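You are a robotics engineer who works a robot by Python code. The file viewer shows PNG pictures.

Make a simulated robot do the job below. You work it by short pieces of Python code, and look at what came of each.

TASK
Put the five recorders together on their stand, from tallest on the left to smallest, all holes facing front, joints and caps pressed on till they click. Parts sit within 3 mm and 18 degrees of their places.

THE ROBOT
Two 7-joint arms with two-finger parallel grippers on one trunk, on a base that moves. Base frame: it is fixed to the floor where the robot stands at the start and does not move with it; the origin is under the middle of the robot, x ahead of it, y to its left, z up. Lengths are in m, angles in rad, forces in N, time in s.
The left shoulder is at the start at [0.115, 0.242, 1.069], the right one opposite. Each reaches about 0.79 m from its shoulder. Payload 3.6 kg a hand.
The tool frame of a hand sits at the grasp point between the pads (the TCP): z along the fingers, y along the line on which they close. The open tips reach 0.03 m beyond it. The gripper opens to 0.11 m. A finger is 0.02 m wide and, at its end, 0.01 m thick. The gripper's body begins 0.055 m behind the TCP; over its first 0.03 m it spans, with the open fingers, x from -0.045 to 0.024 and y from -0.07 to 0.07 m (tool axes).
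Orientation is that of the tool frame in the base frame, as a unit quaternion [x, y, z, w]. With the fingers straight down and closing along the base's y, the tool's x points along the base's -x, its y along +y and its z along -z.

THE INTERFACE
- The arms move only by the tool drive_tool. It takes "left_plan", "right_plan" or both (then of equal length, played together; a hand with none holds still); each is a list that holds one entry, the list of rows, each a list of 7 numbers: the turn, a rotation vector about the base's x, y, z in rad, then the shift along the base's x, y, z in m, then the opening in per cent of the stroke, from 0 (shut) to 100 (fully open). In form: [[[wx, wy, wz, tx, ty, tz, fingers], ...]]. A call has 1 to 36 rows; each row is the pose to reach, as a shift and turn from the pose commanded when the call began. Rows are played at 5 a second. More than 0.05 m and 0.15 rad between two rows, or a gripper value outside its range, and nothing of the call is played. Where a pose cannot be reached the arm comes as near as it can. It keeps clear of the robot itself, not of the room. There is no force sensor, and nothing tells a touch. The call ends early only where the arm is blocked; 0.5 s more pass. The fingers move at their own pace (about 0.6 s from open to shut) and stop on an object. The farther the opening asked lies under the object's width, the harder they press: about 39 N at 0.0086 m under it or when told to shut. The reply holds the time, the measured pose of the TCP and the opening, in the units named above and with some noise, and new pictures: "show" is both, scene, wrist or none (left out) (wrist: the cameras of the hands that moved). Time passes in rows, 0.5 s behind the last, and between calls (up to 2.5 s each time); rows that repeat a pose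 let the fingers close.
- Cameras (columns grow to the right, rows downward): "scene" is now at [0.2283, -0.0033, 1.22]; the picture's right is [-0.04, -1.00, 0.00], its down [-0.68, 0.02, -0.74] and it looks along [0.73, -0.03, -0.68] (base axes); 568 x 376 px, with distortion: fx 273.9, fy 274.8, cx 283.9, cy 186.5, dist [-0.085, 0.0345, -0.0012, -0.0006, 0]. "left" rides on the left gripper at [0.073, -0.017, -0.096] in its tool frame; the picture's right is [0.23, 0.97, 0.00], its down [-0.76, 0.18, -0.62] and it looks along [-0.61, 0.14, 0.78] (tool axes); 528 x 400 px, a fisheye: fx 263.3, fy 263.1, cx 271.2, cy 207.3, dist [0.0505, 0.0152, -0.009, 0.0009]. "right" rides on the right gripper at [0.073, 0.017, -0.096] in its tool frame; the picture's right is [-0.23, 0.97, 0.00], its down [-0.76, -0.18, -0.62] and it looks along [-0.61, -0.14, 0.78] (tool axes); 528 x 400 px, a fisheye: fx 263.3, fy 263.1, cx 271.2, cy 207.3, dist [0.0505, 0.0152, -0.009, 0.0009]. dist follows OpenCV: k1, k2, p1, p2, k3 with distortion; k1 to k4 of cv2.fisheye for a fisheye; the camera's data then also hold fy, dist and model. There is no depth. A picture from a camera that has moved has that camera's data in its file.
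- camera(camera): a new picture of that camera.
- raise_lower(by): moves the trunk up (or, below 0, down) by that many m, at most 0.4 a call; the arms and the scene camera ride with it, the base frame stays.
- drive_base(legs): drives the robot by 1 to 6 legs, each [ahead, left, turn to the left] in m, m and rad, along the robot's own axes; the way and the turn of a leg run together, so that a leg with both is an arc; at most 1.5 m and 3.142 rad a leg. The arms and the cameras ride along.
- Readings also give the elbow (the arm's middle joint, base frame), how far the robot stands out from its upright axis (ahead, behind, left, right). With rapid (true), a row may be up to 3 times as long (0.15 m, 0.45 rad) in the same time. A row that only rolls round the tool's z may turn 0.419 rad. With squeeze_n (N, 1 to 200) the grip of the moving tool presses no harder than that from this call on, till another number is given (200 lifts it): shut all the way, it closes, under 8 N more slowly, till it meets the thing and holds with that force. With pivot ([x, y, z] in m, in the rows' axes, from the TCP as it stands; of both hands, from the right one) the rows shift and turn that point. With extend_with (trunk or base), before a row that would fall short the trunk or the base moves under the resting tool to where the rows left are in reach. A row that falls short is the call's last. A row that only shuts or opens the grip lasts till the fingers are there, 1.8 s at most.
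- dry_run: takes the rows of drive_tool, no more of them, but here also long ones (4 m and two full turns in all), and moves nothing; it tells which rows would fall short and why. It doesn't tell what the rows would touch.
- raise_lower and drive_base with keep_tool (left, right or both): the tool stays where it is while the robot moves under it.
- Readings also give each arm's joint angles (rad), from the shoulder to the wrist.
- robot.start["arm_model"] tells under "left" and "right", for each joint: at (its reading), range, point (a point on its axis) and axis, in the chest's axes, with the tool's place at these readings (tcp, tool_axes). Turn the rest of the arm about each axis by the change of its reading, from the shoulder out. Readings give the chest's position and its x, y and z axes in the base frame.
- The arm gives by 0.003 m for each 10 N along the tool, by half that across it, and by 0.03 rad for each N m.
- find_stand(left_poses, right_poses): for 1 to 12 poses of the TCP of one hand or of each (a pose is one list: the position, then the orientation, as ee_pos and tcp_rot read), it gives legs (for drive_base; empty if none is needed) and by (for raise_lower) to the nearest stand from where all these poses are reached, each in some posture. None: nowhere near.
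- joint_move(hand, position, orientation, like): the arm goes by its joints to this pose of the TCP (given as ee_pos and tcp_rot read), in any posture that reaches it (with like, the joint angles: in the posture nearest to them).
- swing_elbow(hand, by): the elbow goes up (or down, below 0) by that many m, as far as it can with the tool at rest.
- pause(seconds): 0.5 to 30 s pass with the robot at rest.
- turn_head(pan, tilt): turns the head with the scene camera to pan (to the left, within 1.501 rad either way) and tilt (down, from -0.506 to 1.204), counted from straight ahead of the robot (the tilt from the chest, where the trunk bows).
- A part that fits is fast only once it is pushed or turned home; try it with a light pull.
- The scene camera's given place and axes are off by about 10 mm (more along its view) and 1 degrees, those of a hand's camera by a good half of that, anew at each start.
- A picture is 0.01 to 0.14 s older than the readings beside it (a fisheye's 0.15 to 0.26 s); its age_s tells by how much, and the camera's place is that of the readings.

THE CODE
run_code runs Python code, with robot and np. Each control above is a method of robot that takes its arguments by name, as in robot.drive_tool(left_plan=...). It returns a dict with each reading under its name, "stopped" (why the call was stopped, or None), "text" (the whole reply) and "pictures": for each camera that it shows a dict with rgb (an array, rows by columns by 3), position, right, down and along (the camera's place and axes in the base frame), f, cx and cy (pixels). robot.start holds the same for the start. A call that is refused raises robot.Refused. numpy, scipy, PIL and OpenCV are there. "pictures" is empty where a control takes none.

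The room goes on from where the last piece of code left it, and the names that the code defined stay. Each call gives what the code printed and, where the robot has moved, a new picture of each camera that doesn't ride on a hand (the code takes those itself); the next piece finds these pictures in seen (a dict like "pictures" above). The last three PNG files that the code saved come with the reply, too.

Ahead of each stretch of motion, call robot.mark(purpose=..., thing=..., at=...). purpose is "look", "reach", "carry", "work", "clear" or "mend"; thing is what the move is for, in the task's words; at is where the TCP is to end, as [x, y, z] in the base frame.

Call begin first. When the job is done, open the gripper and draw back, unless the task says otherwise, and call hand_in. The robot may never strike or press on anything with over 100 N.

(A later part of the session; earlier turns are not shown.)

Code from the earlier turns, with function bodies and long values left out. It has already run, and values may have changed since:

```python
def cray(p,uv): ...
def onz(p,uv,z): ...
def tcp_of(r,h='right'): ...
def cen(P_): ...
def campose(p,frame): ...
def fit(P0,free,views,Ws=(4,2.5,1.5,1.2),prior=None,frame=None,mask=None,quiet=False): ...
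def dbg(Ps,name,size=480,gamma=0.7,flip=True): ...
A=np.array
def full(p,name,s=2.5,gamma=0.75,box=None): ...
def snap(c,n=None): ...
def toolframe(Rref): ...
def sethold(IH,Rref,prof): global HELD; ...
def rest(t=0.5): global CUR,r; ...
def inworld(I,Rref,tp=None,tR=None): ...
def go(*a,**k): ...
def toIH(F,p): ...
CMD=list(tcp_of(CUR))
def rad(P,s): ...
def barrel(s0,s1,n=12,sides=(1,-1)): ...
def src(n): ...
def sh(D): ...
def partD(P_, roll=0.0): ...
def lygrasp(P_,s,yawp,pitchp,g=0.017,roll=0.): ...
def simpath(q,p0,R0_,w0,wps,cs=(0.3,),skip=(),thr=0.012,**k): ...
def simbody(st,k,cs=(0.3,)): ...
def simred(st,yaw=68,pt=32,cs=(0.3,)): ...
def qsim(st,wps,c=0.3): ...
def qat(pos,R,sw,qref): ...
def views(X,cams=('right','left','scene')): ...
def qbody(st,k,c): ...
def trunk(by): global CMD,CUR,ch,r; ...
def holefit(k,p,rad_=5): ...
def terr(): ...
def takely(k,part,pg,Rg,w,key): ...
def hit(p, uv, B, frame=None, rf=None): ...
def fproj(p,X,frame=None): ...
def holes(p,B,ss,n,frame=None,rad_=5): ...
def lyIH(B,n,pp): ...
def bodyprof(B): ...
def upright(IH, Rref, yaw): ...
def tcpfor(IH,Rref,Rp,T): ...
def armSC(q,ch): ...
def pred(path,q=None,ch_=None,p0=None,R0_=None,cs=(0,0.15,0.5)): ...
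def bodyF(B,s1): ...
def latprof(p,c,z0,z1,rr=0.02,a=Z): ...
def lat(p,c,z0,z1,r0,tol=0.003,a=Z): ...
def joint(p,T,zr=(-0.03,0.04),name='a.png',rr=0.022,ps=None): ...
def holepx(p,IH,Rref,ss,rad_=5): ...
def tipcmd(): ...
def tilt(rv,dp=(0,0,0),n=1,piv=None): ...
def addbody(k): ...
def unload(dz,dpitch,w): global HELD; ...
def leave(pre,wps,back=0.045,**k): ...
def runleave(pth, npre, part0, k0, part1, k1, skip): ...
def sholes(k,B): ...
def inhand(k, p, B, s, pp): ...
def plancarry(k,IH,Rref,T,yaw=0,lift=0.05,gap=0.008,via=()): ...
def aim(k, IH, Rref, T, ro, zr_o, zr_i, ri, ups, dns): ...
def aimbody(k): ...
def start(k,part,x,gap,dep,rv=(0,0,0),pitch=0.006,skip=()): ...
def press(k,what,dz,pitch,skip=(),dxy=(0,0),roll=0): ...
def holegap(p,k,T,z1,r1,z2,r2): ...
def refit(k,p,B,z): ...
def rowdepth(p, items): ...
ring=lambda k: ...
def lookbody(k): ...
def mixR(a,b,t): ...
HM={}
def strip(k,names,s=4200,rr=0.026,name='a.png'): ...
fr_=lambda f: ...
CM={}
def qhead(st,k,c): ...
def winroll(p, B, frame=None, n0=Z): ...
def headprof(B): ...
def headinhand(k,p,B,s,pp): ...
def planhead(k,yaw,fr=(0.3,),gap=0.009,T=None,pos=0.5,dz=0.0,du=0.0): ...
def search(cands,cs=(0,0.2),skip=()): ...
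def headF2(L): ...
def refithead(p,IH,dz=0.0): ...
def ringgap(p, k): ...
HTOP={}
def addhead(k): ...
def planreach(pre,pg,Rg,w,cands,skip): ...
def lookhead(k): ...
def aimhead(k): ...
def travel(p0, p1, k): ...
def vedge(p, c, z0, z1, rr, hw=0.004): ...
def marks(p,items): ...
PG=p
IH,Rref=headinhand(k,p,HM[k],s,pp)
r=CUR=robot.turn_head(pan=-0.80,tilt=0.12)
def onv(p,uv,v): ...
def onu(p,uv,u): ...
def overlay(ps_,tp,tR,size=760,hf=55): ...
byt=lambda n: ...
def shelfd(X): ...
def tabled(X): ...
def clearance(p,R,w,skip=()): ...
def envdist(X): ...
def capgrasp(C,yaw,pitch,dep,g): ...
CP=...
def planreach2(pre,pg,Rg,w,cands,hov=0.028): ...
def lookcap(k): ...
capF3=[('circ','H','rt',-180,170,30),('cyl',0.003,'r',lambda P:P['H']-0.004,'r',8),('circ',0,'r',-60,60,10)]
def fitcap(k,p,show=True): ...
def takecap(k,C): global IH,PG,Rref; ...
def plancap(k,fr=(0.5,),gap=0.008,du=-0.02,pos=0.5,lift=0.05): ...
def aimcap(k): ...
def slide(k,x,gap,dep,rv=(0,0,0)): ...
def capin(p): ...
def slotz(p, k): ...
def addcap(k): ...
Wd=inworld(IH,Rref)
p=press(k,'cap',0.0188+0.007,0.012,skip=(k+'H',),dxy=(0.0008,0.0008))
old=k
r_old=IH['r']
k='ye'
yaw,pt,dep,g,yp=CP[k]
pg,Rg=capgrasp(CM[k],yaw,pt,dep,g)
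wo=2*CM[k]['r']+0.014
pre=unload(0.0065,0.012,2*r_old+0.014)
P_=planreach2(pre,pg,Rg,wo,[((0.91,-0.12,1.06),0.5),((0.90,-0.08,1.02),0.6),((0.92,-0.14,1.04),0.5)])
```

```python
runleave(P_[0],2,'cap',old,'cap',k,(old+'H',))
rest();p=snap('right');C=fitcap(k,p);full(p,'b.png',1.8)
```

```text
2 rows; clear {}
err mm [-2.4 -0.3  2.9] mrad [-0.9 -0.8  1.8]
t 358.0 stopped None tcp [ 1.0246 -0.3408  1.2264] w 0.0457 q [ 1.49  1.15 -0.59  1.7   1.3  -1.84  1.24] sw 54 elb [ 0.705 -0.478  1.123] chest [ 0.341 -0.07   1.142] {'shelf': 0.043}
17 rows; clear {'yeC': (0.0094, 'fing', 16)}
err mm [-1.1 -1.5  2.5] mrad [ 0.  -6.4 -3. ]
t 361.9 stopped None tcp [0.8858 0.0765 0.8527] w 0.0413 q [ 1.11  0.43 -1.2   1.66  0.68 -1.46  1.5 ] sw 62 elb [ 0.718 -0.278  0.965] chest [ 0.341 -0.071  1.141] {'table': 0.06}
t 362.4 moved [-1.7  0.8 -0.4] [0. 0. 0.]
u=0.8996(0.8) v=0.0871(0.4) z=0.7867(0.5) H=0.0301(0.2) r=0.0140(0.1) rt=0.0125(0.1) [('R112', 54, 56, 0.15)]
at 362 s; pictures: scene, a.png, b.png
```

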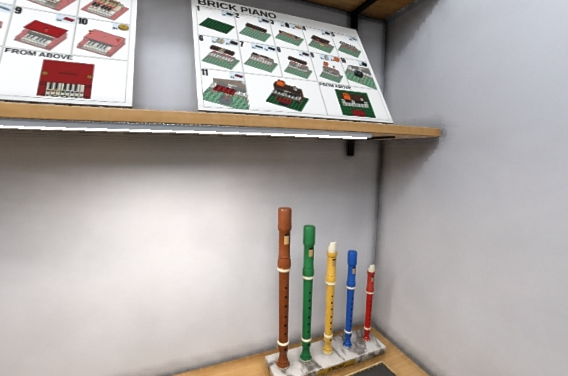

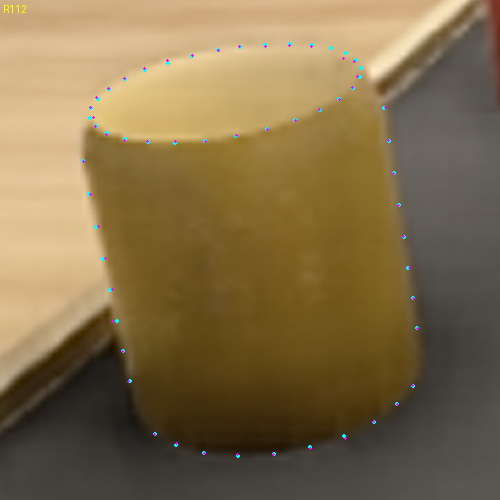

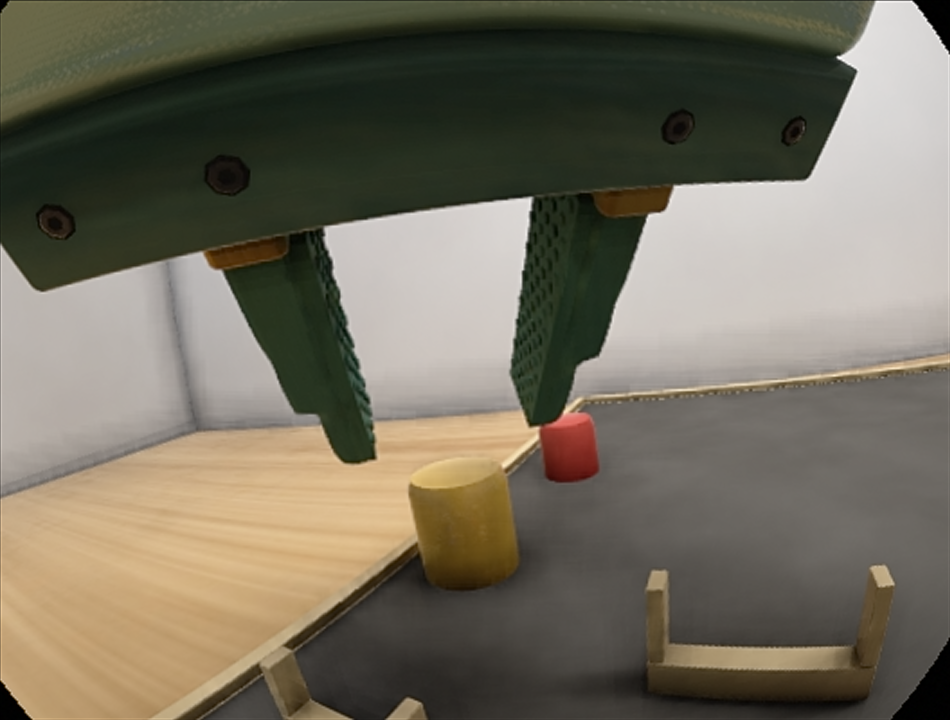

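```python
PYE=p
takecap(k,C)
W=plancap(k,fr=(0.5,0.7),gap=0.009,du=-0.03)
```

```text
5 rows; clear {'p6': (0.0126, 'cam', 4), 'p7': (0.0102, 'cam', 4)}
err mm [-1.4 -0.3  3.2] mrad [ 0.  -6.4 -3. ]
t 363.8 stopped None tcp [0.8882 0.0801 0.8232] w 0.0273 q [ 1.07  0.4  -1.22  1.58  0.6  -1.36  1.48] sw 62 elb [ 0.711 -0.274  0.954] chest [ 0.341 -0.071  1.141] {'table': 0.03}
at [0.0015 0.0004 0.0011]
t 364.3 moved [-0.1  0.1  0. ] [0. 0. 0.]
u=0.8999(0.3) v=0.0868(0.2) z=0.7880(0.1) [('R113', 35, 36, 0.29)]
IH [ 0.0134 -0.0001 -0.0352] w 0.0273 2r 0.027972991658273157
0.5 21 {'p6': (0.0236, 'cam', 0), 'p7': (0.0219, 'cam', 0), 'yeH': (0.0064, 'held', 19), 'grH': (0.0248, 'fing', 20), 'tray': (0.0112, 'held', 0)}
  c 0 [ 1.39  1.36 -0.53  1.38  1.6  -1.69  0.77] sw 55 maxerr 0.0000 minmarg 0.25 q6 [-1.75 -1.4 ] {'shelf': 0.036}
  c 0.2 [ 1.25  1.28 -0.26  1.38  1.54 -1.81  0.77] sw 46 maxerr 0.0000 minmarg 0.25 q6 [-1.82 -1.38] {'shelf': 0.036}
0.7 21 {'p6': (0.0236, 'cam', 0), 'p7': (0.0219, 'cam', 0), 'yeH': (0.0064, 'held', 19), 'grH': (0.0248, 'fing', 20), 'tray': (0.0112, 'held', 0)}
  c 0 [ 1.38  1.36 -0.5   1.38  1.6  -1.7   0.77] sw 54 maxerr 0.0000 minmarg 0.25 q6 [-1.88 -1.4 ] {'shelf': 0.036}
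  c 0.2 [ 1.24  1.27 -0.24  1.38  1.54 -1.82  0.77] sw 45 maxerr 0.0000 minmarg 0.25 q6 [-1.96 -1.4 ] {'shelf': 0.036}
at 364 s; pictures: scene, b.png, a.png
```

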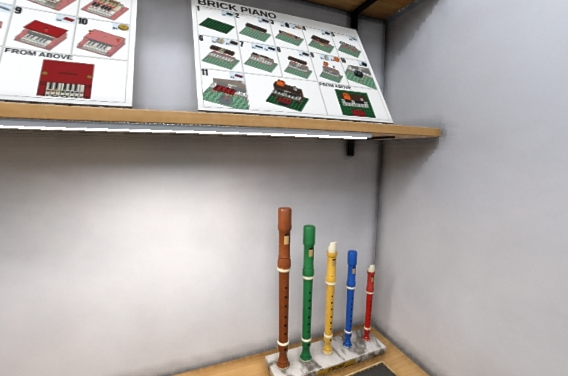

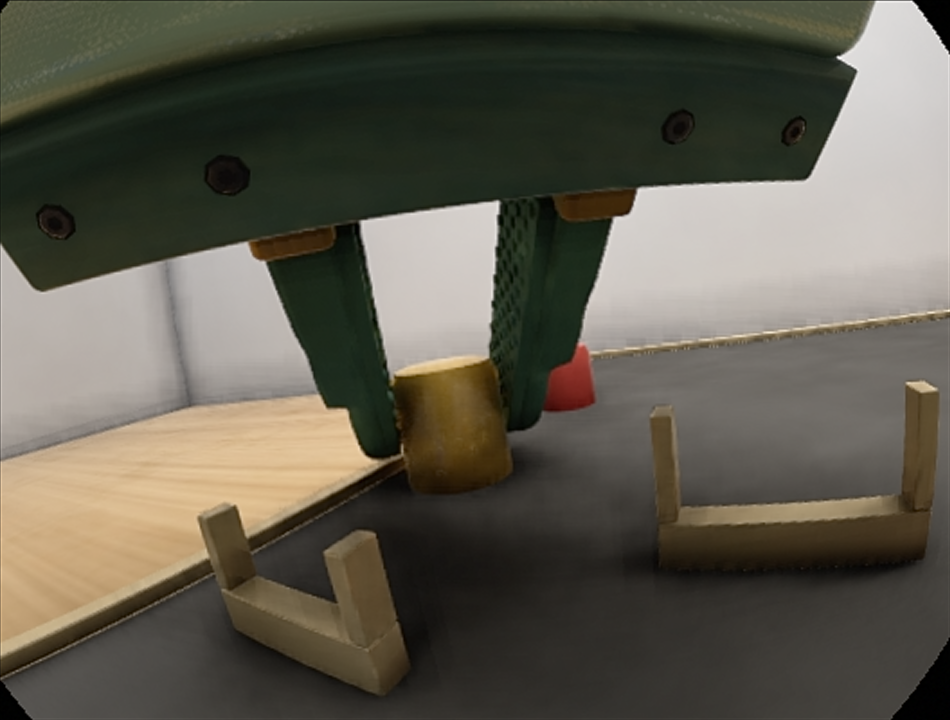

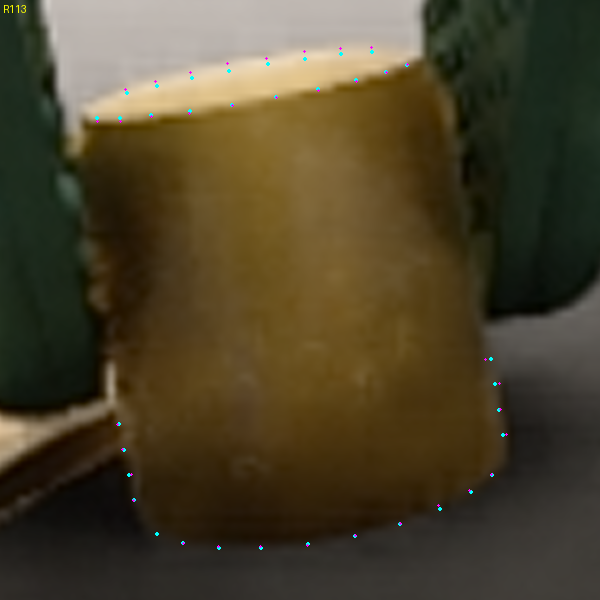

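```python
F=[('circ','H','rt',-60,60,10),('circ','H','rt',130,230,8),('cyl',0.001,'r',0.007,'r',4),('circ',0,'r',-60,60,10)]
C0=dict(C,u=0.8999,v=0.0868,z=0.788)
C2=fit(C0,['u','v','z','tu','tv'],[(PG,F)],Ws=(3,1.5,1.2));dbg([C2],'a.png',600)
C3=fit(C,['u','v','z','tu','tv'],[(PYE,capF3)],Ws=(3,1.5,1.2))
print({a:round(float(IH[a]),4) for a in ['u','v','z','tu','tv','r','H']});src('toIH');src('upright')
```

```text
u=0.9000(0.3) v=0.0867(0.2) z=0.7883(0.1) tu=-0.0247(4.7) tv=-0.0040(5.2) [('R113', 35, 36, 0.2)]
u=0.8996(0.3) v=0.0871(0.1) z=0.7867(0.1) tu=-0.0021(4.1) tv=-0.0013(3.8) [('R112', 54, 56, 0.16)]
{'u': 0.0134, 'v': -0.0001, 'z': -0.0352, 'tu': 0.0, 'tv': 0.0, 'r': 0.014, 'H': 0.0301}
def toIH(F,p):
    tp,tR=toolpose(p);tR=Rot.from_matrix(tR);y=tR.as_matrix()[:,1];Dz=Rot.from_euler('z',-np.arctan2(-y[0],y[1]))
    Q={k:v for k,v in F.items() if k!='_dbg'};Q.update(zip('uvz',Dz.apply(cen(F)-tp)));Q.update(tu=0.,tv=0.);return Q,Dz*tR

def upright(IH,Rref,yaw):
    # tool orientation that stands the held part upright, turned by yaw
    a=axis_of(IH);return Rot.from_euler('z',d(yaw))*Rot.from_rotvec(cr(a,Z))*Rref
at 364 s; pictures: a.png
```

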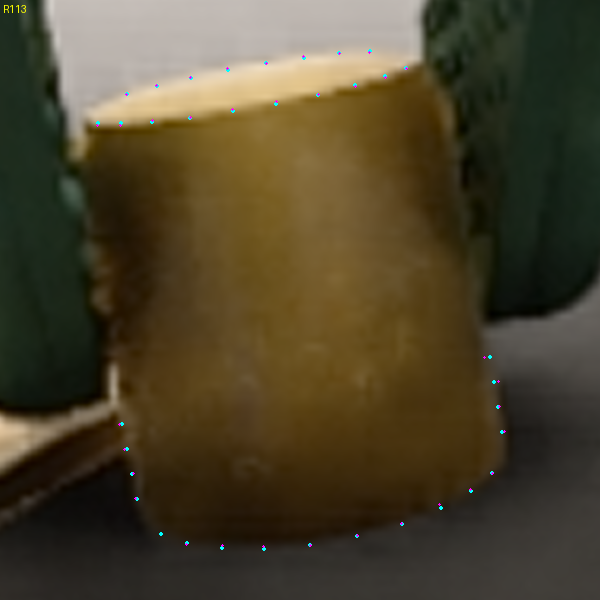

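```python
IH,Rref=toIH(C2,PG);IH['tu']=-0.021;sethold(IH,Rref,[(0,C['r']),(C['H']/2,C['r']),(C['H'],C['r'])])
W=plancap(k,fr=(0.5,),gap=0.008,du=-0.03)
go(W[0],'carry','cap of the yellow recorder',settle=0,blend=0.035)
p,ps=aimcap(k)
```

```text
0.5 21 {'p6': (0.0236, 'cam', 0), 'p7': (0.0219, 'cam', 0), 'yeH': (0.0054, 'held', 19), 'grH': (0.0243, 'fing', 20), 'tray': (0.0113, 'held', 0)}
  c 0 [ 1.41  1.35 -0.53  1.36  1.61 -1.73  0.77] sw 54 maxerr 0.0000 minmarg 0.26 q6 [-1.76 -1.4 ] {'shelf': 0.033}
  c 0.2 [ 1.28  1.26 -0.27  1.36  1.55 -1.85  0.77] sw 45 maxerr 0.0000 minmarg 0.26 q6 [-1.85 -1.4 ] {'shelf': 0.033}
21 rows; clear {'yeH': (0.0054, 'held', 19), 'tray': (0.0113, 'held', 0)}
err mm [-1.1 -2.1  2.2] mrad [-6.8 -3.3 -2.2]
t 369.0 stopped None tcp [ 1.0304 -0.4812  1.1732] w 0.0273 q [ 1.37  1.34 -0.49  1.36  1.59 -1.72  0.76] sw 53 elb [ 0.657 -0.521  1.131] chest [ 0.341 -0.073  1.146] {'shelf': 0.033}
t 369.5 moved [-0.4  0.4  0.3] [-1.8  0.3 -0.8]
u=0.0128(0.4) v=-0.0002(0.1) z=-0.0348(0.1) r=0.0136(0.1) [('R114', 28, 28, 0.13)]
in hand [-0.7  0.   0.2]
held at [ 0.0003 -0.002   0.0082] -0.003 0.0086
hand: collar [ 1.16 13.58] cap [ 2.   13.69]
scene: cap [ 0.44 13.3 ] stand [[0.19, 13.46], [0.0, 11.16], [-0.54, 10.78]] dirs [-0.08 -1.  ] [-0.54 -0.84] shift [-0.58  0.89] by readings [-0.3  2. ]
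at 369 s; pictures: scene, a.png, b.png
```

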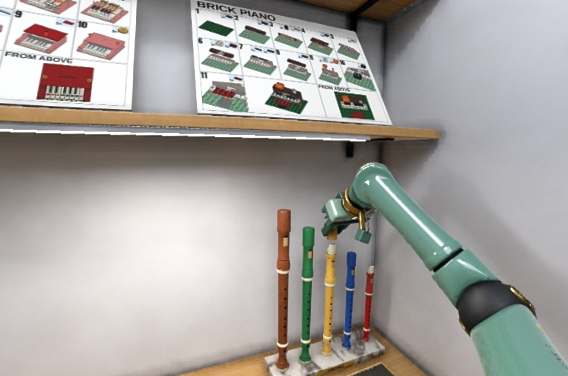

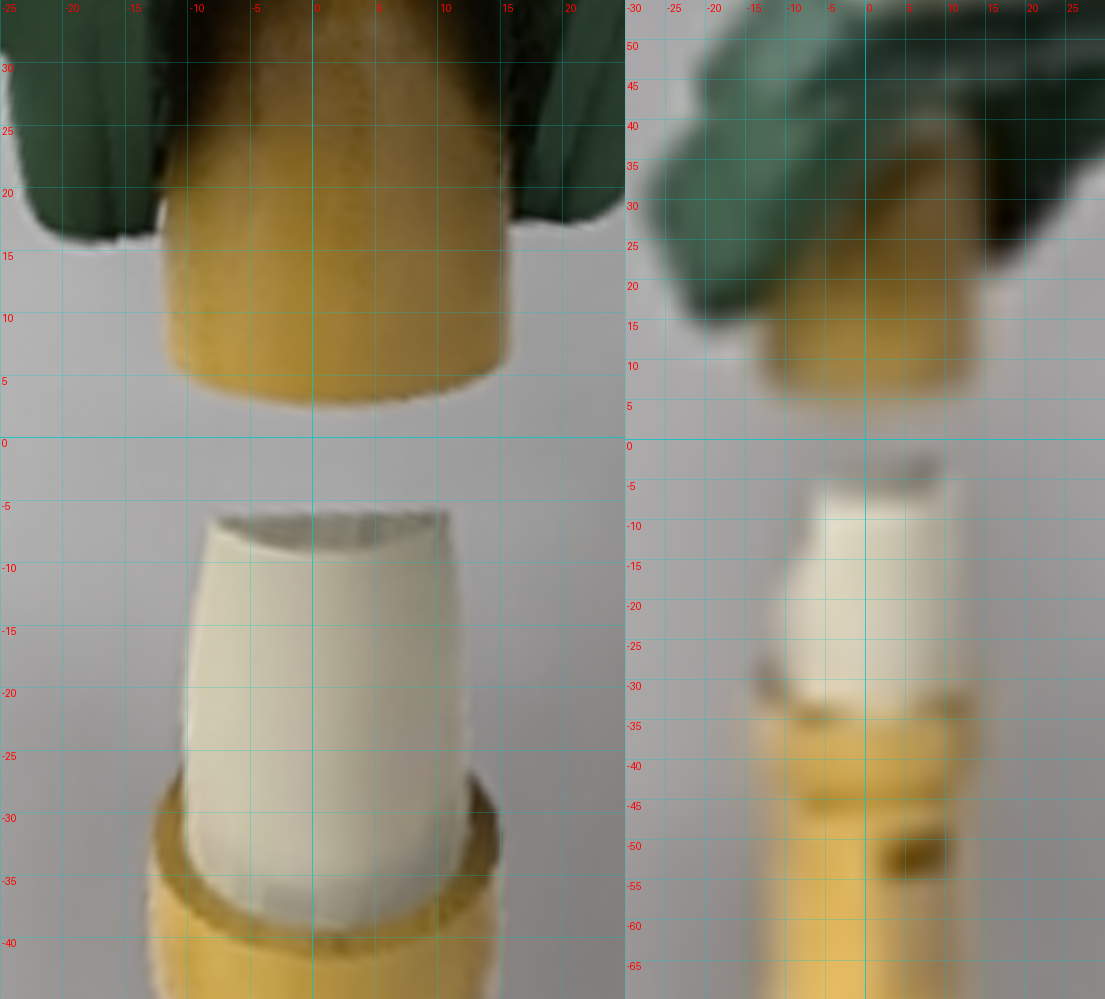

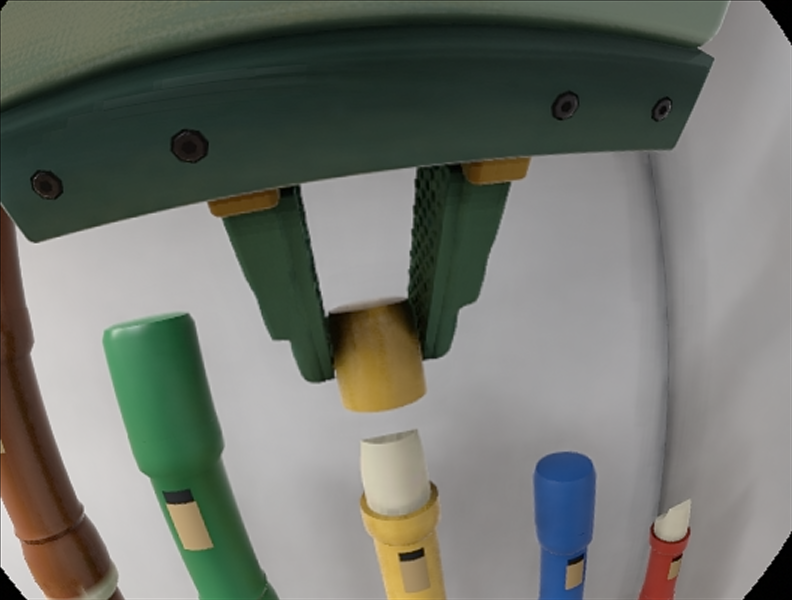

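```python
E0=terr();p=slide(k,(-0.0006,0.0009),0.009,0.015,rv=(0.005,0.002,0));joint(p,HTOP[k],zr=(-0.05,0.02),ps=snap('scene',10))
Wd=inworld(IH,Rref);print(np.round(cen(Wd)-HTOP[k],4),Wd['tu'],Wd['tv']);capin(p)
```

```text
7 rows; clear {}
err mm [0.2 0.4 2.6] mrad [-1.1 -0.5  0. ]
t 371.1 stopped None tcp [ 1.0312 -0.478   1.1496] w 0.0273 q [ 1.27  1.39 -0.5   1.4   1.59 -1.61  0.76] sw 59 elb [ 0.65  -0.528  1.136] chest [ 0.34  -0.073  1.146] {'right': 0.097, 'shelf': 0.054}
t 371.6 moved [-0.1 -0.2  0.3] [0. 0. 0.]
give [1.6 1.9 0.4]
[ 0.0012  0.0011 -0.0155] 0.0015133815179017769 -0.003942235923191861
in hand [ 0.   0.2 -0.1]
at 372 s; pictures: scene, a.png
```

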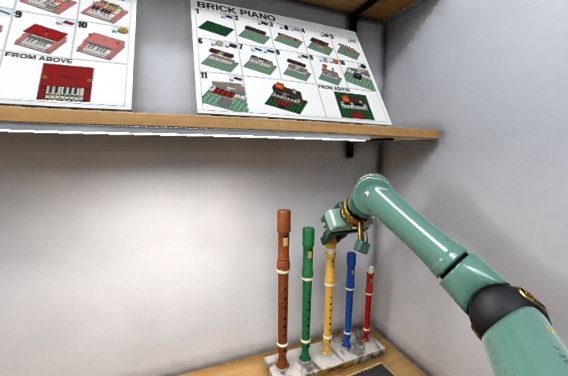

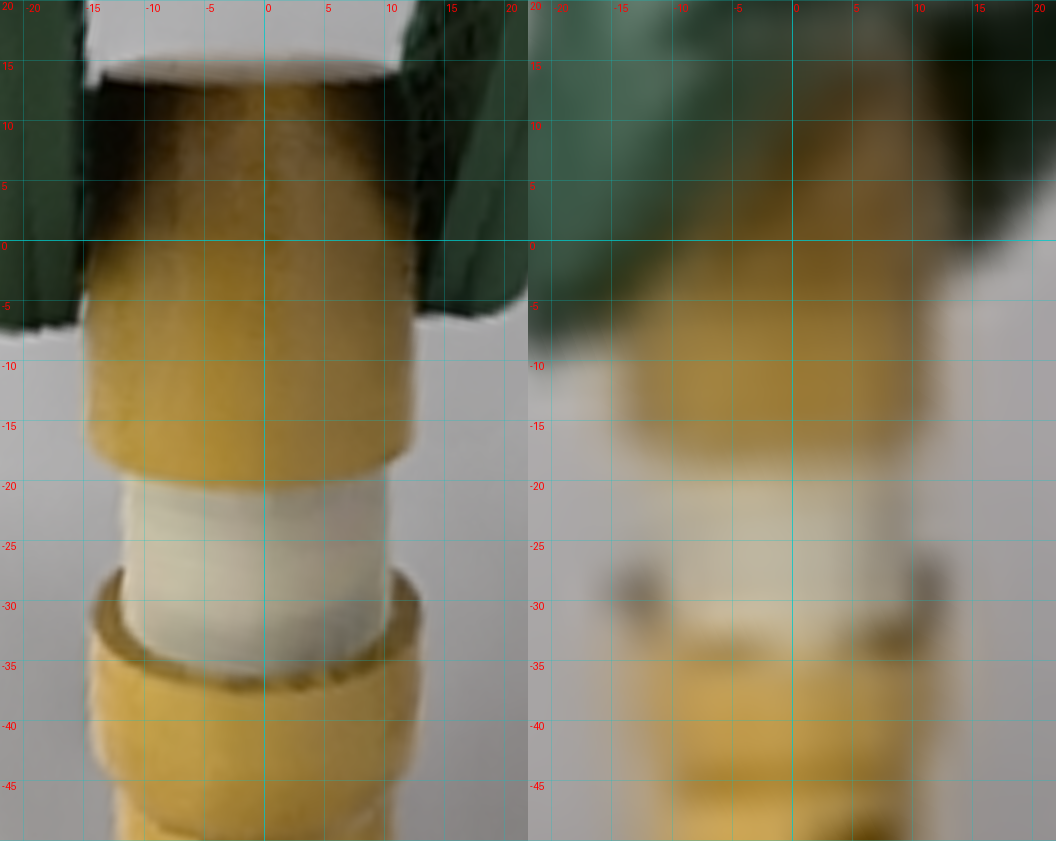

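```python
E0=terr();p=press(k,'cap',0.0138+0.007,0.010,skip=(k+'H',),dxy=(0.0005,-0.0006));capin(p);joint(p,HTOP[k],zr=(-0.06,0.01),ps=snap('scene',10));print(slotz(p,k))
```

```text
9 rows; clear {}
err mm [-1.2  0.5  8.8] mrad [ -3.1 -17.4  -2.4]
t 373.7 stopped None tcp [ 1.0307 -0.4785  1.1352] w 0.0273 q [ 1.2   1.43 -0.51  1.43  1.59 -1.51  0.76] sw 64 elb [ 0.64  -0.539  1.136] chest [ 0.337 -0.071  1.146] {'right': 0.092, 'shelf': 0.069}
t 374.2 moved [0. 0. 0.] [-1.8  0.3 -0.8]
give [-1.3  0.3  6. ] tilt -0.0051 -0.0001
in hand [ 0.   0.3 -0.2]
19.97
at 374 s; pictures: scene, a.png
```

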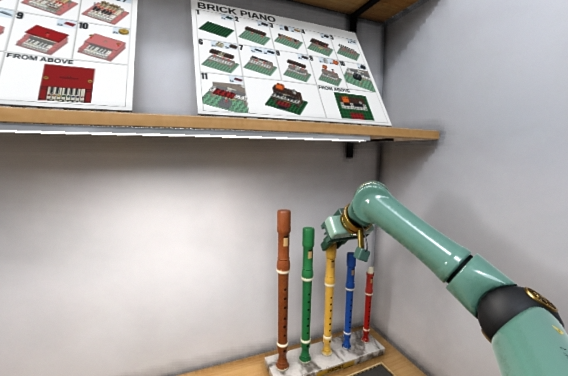

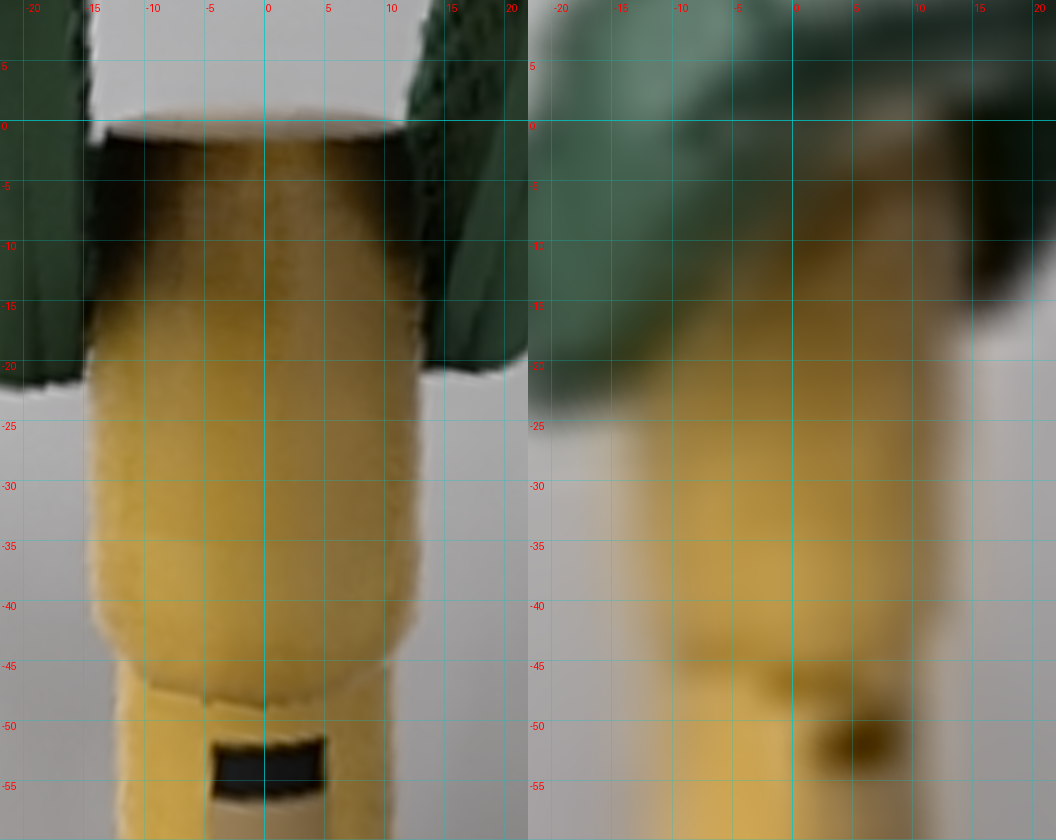

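```python
addcap(k);old=k;r_old=IH['r']
k='re';CM[k]['H']=0.0232;CM[k]['rt']=0.0098
Cq=fitcap(k,PYE)
yaw,pt,dep,g,yp=CP[k];pg,Rg=capgrasp(Cq,yaw,pt,dep,g);wo=2*CM[k]['r']+0.014
print(pg,CMD[0],tcp_of(CUR)[0])
pre=unload(0.006,0.010,2*r_old+0.013)
P_=planreach2(pre,pg,Rg,wo,[((0.94,-0.25,1.05),0.4),((0.94,-0.2,1.02),0.5),((0.93,-0.30,1.07),0.3)])
for pth in P_: go([],extra=pth+[(pg+[0,0,0.012],Rg,wo),(pg,Rg,wo)],dry=True,skip=(old+'H',))
```

```text
u=0.9730(0.8) v=0.0682(0.2) z=0.7867(0.3) H=0.0232(0.2) r=0.0112(0.1) rt=0.0104(0.1) [('R112', 48, 56, 0.15)]
[0.9601 0.0608 0.8183] [ 1.0319 -0.479   1.1264] [ 1.0307 -0.4785  1.1352]
(0.94, -0.25, 1.05) 0.4 21 {'reC': (0.0101, 'fing', 16), 'yeH': (0.0193, 'fing', 0), 'grH': (0.0193, 'fing', 0)}
  c 0 [ 1.11  0.39 -1.03  1.39  0.76 -1.28  1.16] sw 58 maxerr 0.0000 minmarg 0.43 q6 [-1.7  -1.28] {}
  c 0.2 [ 1.06  0.35 -0.93  1.39  0.73 -1.31  1.1 ] sw 52 maxerr 0.0000 minmarg 0.43 q6 [-1.75 -1.31] {}
(0.94, -0.2, 1.02) 0.5 21 {'reC': (0.0101, 'fing', 16), 'yeH': (0.018, 'fing', 0), 'grH': (0.0181, 'fing', 0)}
  c 0 [ 1.12  0.39 -1.04  1.39  0.77 -1.28  1.16] sw 58 maxerr 0.0000 minmarg 0.44 q6 [-1.69 -1.28] {}
  c 0.2 [ 1.06  0.35 -0.93  1.39  0.73 -1.31  1.1 ] sw 52 maxerr 0.0000 minmarg 0.44 q6 [-1.75 -1.31] {}
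(0.93, -0.3, 1.07) 0.3 21 {'reC': (0.0101, 'fing', 16), 'yeH': (0.0229, 'fing', 0), 'grH': (0.0228, 'fing', 0)}
  c 0 [ 1.11  0.39 -1.03  1.39  0.76 -1.28  1.16] sw 58 maxerr 0.0000 minmarg 0.40 q6 [-1.69 -1.28] {}
  c 0.2 [ 1.06  0.35 -0.93  1.39  0.73 -1.32  1.1 ] sw 52 maxerr 0.0000 minmarg 0.40 q6 [-1.74 -1.32] {}
23 rows; clear {'reC': (0.0055, 'fing', 21), 'p1': (0.0182, 'cam', 22), 'grH': (0.0165, 'fing', 1), 'tray': (0.003, 'fing', 22)}
every row is in reach
23 rows; clear {'reC': (0.0055, 'fing', 21), 'p1': (0.0182, 'cam', 22), 'grH': (0.0165, 'fing', 1), 'tray': (0.003, 'fing', 22)}
every row is in reach
23 rows; clear {'reC': (0.0055, 'fing', 21), 'p1': (0.0182, 'cam', 22), 'grH': (0.0165, 'fing', 1), 'tray': (0.003, 'fing', 22)}
every row is in reach
at 374 s; pictures: scene, a.png
```

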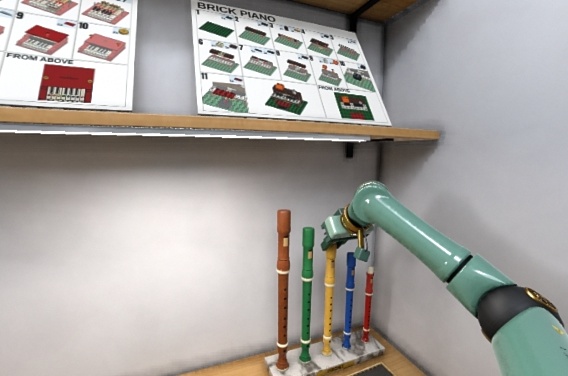

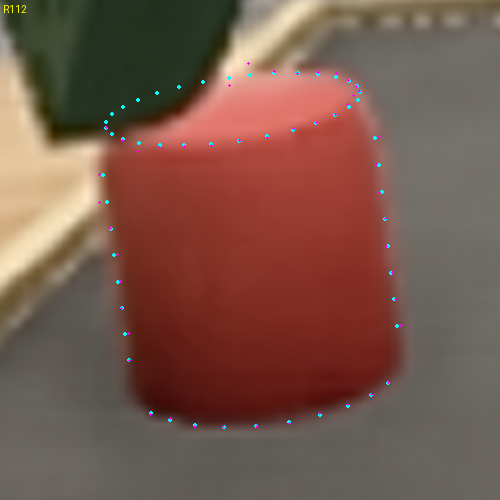

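```python
CM[k].update(u=Cq['u'],v=Cq['v'])
runleave(P_[2],2,'cap',old,'cap',k,(old+'H',))
rest();p=PRE=snap('right');C=fitcap(k,p);full(p,'b.png',1.8)
```

```text
2 rows; clear {'grH': (0.0165, 'fing', 1)}
err mm [-0.5  0.   2.9] mrad [-1.   1.4 -4.3]
t 375.2 stopped None tcp [ 1.031  -0.479   1.1351] w 0.0417 q [ 1.21  1.42 -0.51  1.42  1.6  -1.53  0.76] sw 63 elb [ 0.638 -0.537  1.132] chest [ 0.341 -0.072  1.146] {'right': 0.092, 'shelf': 0.067}
19 rows; clear {'reC': (0.0101, 'fing', 18)}
err mm [-1.9  0.7  2.6] mrad [-1.1 -2.6  0.9]
t 379.4 stopped None tcp [0.9582 0.0615 0.8489] w 0.0364 q [ 1.1   0.38 -1.03  1.38  0.74 -1.27  1.15] sw 57 elb [ 0.72 -0.27  0.97] chest [ 0.34  -0.072  1.146] {'table': 0.063}
t 379.9 moved [ 0.1 -0.3  0.1] [0. 0. 0.]
u=0.9729(0.7) v=0.0685(0.3) z=0.7869(0.5) H=0.0234(0.2) r=0.0112(0.1) rt=0.0102(0.1) [('R117', 56, 56, 0.16)]
at 380 s; pictures: scene, a.png, b.png
```

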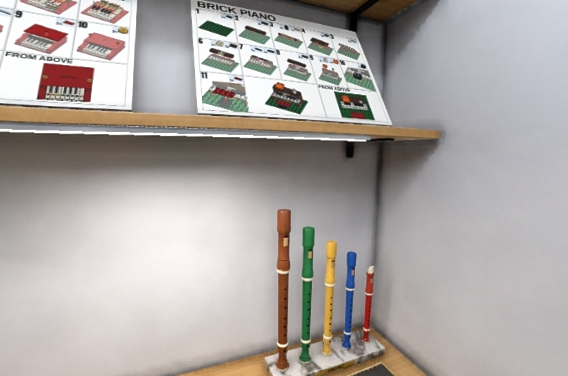

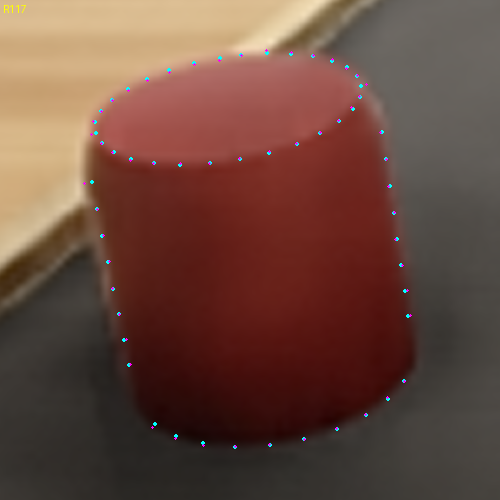

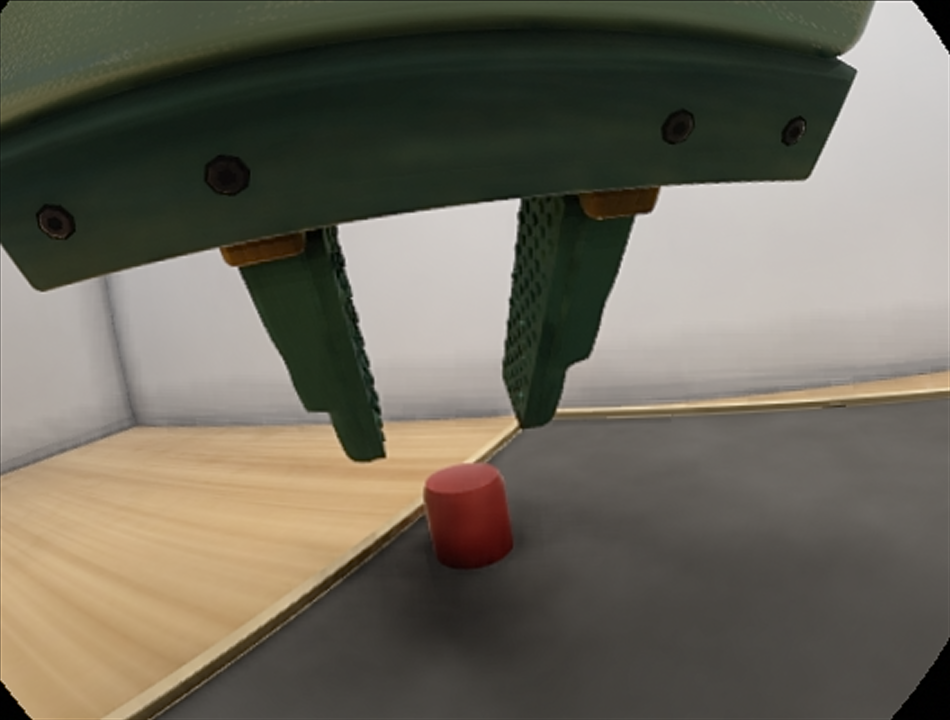

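```python
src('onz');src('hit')
for px in [(420,520),(330,578),(200,672),(500,458)]:
    try: print(px,np.round(onz(PRE,A(px)/1.8,0.7869),4))
    except Exception as e: print(e)
pg,Rg=capgrasp(C,yaw,pt,dep,g);print(pg)
R_=Rg.as_matrix()
for s in (1,-1):
    print([np.round(pg+R_@A([x,s*(wo/2+0.01),0.03]),4).tolist() for x in (-0.01,0.01)])
```

```text
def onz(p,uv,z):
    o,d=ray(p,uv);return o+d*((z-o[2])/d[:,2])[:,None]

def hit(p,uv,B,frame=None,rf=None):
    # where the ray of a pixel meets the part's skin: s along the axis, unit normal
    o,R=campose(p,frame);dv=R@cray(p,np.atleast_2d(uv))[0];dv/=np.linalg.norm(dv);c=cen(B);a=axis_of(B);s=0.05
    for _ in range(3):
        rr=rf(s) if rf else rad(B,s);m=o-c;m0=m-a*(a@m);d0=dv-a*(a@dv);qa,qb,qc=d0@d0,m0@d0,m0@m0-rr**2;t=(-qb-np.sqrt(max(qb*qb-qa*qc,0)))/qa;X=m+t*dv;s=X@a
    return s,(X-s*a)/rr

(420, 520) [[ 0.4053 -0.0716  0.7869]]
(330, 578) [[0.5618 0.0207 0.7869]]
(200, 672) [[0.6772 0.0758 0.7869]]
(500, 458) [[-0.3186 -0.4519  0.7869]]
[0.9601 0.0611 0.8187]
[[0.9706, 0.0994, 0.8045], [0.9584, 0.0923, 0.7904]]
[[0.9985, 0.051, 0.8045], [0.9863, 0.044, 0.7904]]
at 380 s; pictures: none, as the robot has not moved
```

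```python
o,R=campose(PRE,None)
for px in [(420,520),(330,578),(200,672),(500,458),(470,568)]:
    dv=R@cray(PRE,np.atleast_2d(A(px)/1.8))[0];print(px,np.round(o+dv*(0.7869-o[2])/dv[2],4))
```

```text
(420, 520) [ 0.4053 -0.0716  0.7869]
(330, 578) [0.5618 0.0207 0.7869]
(200, 672) [0.6772 0.0758 0.7869]
(500, 458) [-0.3186 -0.4519  0.7869]
(470, 568) [ 0.604  -0.0564  0.7869]
at 380 s; pictures: none, as the robot has not moved
```

```python
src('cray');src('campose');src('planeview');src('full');print(PRE['rgb'].shape,o,np.round(R,2));print(fproj(PRE,cen(C)[None]) if False else '');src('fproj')
```

```text
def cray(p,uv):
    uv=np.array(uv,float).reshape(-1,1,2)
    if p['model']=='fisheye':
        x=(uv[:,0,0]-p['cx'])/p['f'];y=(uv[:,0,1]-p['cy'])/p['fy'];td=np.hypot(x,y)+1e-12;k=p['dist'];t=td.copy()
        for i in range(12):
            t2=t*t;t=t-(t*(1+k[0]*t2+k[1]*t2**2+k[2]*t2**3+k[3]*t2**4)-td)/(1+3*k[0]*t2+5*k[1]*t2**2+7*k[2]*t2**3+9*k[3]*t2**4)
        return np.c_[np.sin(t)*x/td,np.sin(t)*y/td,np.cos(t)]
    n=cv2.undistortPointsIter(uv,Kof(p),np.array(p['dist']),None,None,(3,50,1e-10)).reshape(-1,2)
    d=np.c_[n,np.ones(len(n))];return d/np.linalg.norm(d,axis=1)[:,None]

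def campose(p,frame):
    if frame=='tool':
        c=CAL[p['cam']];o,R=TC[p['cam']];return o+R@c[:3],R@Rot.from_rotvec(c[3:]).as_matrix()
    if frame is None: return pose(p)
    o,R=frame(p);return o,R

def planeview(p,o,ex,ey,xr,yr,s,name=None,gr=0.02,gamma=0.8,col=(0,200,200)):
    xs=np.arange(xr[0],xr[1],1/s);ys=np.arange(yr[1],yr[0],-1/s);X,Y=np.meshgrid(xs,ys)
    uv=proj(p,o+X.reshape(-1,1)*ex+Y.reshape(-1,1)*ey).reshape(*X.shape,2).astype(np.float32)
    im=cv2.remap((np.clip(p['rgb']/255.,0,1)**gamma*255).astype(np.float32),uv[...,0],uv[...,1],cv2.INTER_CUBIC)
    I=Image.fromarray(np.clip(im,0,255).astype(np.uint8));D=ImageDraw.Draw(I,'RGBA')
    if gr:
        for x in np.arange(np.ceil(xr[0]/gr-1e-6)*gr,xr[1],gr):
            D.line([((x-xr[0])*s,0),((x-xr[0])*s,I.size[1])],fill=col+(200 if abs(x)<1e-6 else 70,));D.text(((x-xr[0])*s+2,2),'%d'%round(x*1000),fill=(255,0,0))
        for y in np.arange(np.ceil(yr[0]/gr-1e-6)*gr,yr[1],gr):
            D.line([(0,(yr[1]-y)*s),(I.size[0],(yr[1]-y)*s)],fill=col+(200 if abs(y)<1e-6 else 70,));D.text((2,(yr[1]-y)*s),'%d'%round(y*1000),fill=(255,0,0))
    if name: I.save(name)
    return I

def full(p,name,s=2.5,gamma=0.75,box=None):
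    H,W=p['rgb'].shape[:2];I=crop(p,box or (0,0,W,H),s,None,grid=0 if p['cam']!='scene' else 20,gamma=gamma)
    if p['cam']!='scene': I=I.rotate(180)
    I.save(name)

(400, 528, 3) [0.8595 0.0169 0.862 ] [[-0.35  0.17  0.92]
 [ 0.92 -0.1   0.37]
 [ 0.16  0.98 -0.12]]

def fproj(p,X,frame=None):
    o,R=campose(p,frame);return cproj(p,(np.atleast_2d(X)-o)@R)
at 380 s; pictures: none, as the robot has not moved
```

```python
for px in [(420,520),(330,578),(200,672),(500,458),(470,568)]:
    dv=R@cray(PRE,np.atleast_2d(A([527,399])-A(px)/1.8))[0];print(px,np.round(o+dv*(0.7869-o[2])/dv[2],4))
```

```text
(420, 520) [0.9872 0.0931 0.7869]
(330, 578) [0.9495 0.1046 0.7869]
(200, 672) [0.9042 0.1118 0.7869]
(500, 458) [1.0428 0.0807 0.7869]
(470, 568) [0.9621 0.0658 0.7869]
at 380 s; pictures: none, as the robot has not moved
```

```python
takecap(k,C)
C2=fit(dict(C),['u','v','z','tu','tv'],[(PG,F)],Ws=(4,2,1.2));dbg([C2],'a.png',600)
```

```text
5 rows; clear {'p1': (0.0153, 'cam', 4)}
err mm [-2.1 -0.3  2.2] mrad [ 3.3 -2.1  0.6]
t 381.4 stopped None tcp [0.9598 0.0604 0.8181] w 0.0227 q [ 1.07  0.36 -1.04  1.31  0.68 -1.18  1.13] sw 57 elb [ 0.709 -0.267  0.962] chest [ 0.34  -0.072  1.146] {'table': 0.032}
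at [-0.0003 -0.0007 -0.0006]
t 381.9 moved [ 0.1 -0.1  0.1] [-2.1  1.6 -0.4]
u=0.9732(0.9) v=0.0687(0.5) z=0.7872(0.2) [('R118', 23, 36, 0.47)]
IH [ 0.0158  0.0006 -0.031 ] w 0.0227 2r 0.022475680296890666
u=0.9663(1.1) v=0.0647(0.5) z=0.7883(0.2) tu=0.0396(6.1) tv=0.0136(10.1) [('R118', 24, 36, 0.2)]
at 382 s; pictures: scene, b.png, a.png
```

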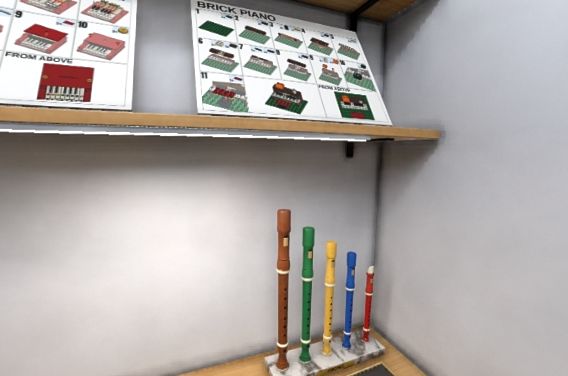

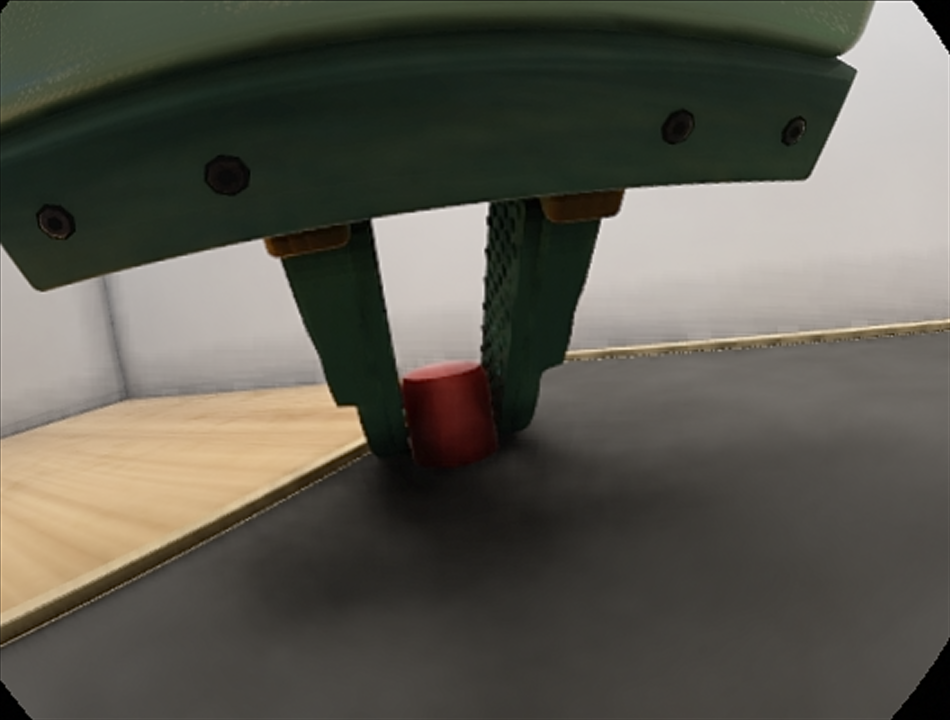

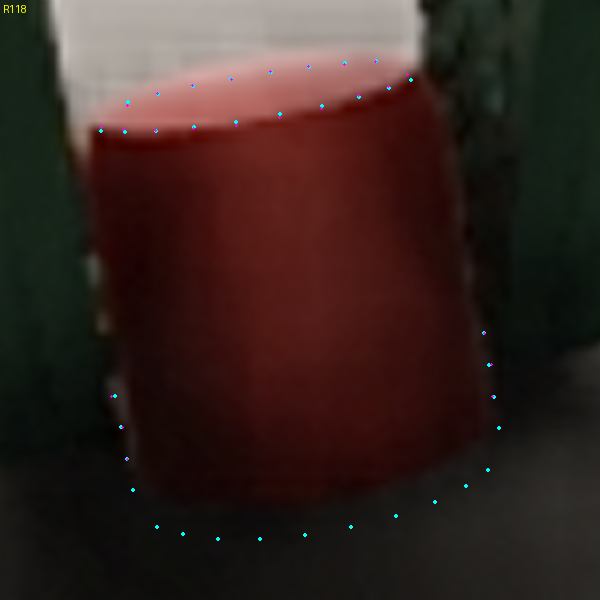

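```python
print({a:round(float(IH[a]),4) for a in ['u','v','z','tu','tv','r','H']})
W=plancap(k,fr=(0.4,0.6),gap=0.008,du=-0.04)
W+=plancap(k,fr=(0.5,),gap=0.008,du=-0.05,pos=0.6)
go(W[0],dry=True,settle=0,blend=0.035)
```

```text
{'u': 0.0158, 'v': 0.0006, 'z': -0.031, 'tu': 0.0, 'tv': 0.0, 'r': 0.0112, 'H': 0.0234}
0.4 23 {'right': (0.0185, 'body', 22), 'p1': (0.0257, 'cam', 0), 'reH': (0.0064, 'held', 21), 'blH': (0.0281, 'fing', 22), 'tray': (0.0111, 'held', 0)}
  c 0 [ 0.93  1.51 -0.38  1.07  1.69 -1.27  0.38] sw 71 maxerr 0.0000 minmarg 0.38 q6 [-1.51 -0.77] {}
  c 0.2 [ 0.89  1.51 -0.33  1.07  1.68 -1.28  0.38] sw 70 maxerr 0.0000 minmarg 0.38 q6 [-1.54 -0.71] {}
0.6 23 {'right': (0.0185, 'body', 22), 'p1': (0.0257, 'cam', 0), 'reH': (0.0064, 'held', 21), 'blH': (0.0281, 'fing', 22), 'tray': (0.0111, 'held', 0)}
  c 0 [ 0.93  1.52 -0.39  1.07  1.69 -1.27  0.38] sw 71 maxerr 0.0000 minmarg 0.37 q6 [-1.59 -0.8 ] {}
  c 0.2 [ 0.89  1.51 -0.34  1.07  1.68 -1.28  0.38] sw 70 maxerr 0.0000 minmarg 0.37 q6 [-1.63 -0.73] {}
0.5 23 {'right': (0.0185, 'body', 22), 'p1': (0.0258, 'cam', 0), 'reH': (0.0064, 'held', 21), 'blH': (0.0281, 'fing', 22), 'tray': (0.0112, 'held', 0)}
  c 0 [ 0.89  1.51 -0.33  1.07  1.68 -1.28  0.38] sw 70 maxerr 0.0000 minmarg 0.36 q6 [-1.51 -0.73] {}
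  c 0.2 [ 0.87  1.5  -0.3   1.07  1.68 -1.28  0.38] sw 69 maxerr 0.0000 minmarg 0.36 q6 [-1.55 -0.66] {}
23 rows; clear {'right': (0.0185, 'body', 22), 'reH': (0.0064, 'held', 21), 'tray': (0.0111, 'held', 0)}
every row is in reach
at 382 s; pictures: scene
```

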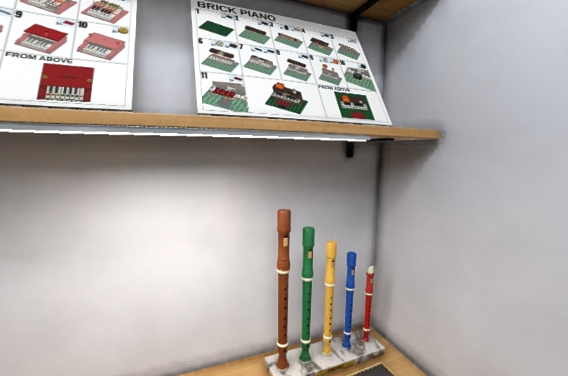

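```python
go(W[1],'carry','cap of the red recorder',settle=0,blend=0.035)
p,ps=aimcap(k)
I=fit(IH,['u','v','z','tu','tv'],[(p,F)],frame=toolframe(Rref),Ws=(3,1.5,1.2),prior={'u':(IH['u'],0.0015)})
```

```text
23 rows; clear {'right': (0.0185, 'body', 22), 'reH': (0.0064, 'held', 21), 'tray': (0.0111, 'held', 0)}
err mm [-2.1 -0.9  2.9] mrad [ 0.1 -0.8  0.4]
t 387.1 stopped None tcp [ 1.027  -0.6151  1.0839] w 0.0227 q [ 0.95  1.51 -0.4   1.07  1.69 -1.27  0.38] sw 71 elb [ 0.62  -0.555  1.14 ] chest [ 0.339 -0.071  1.146] {'right': 0.007}
t 387.6 moved [-0.2  0.4  0.3] [-1.5  2.2 -0.7]
u=0.0165(0.5) v=-0.0004(0.1) z=-0.0309(0.1) r=0.0116(0.1) [('R119', 28, 28, 0.09)]
in hand [ 0.7 -0.9  0.1]
held at [-0.0007 -0.0006  0.0087] 0.0014 0.0014
hand: collar [ 0.43 10.19] cap [ 1.27 11.64]
scene: cap [-0.87 13.97] stand [[-0.38, 11.15], [-0.26, 8.99], [0.27, 9.62]] dirs [-0.18 -0.98] [-0.65 -0.76] shift [-2.46  1.31] by readings [0.68 0.62]
u=0.0156(0.3) v=-0.0002(0.1) z=-0.0308(0.1) tu=-0.0011(5.0) tv=-0.0023(5.4) [('R119', 35, 36, 0.11)]
at 388 s; pictures: scene, a.png, b.png
```

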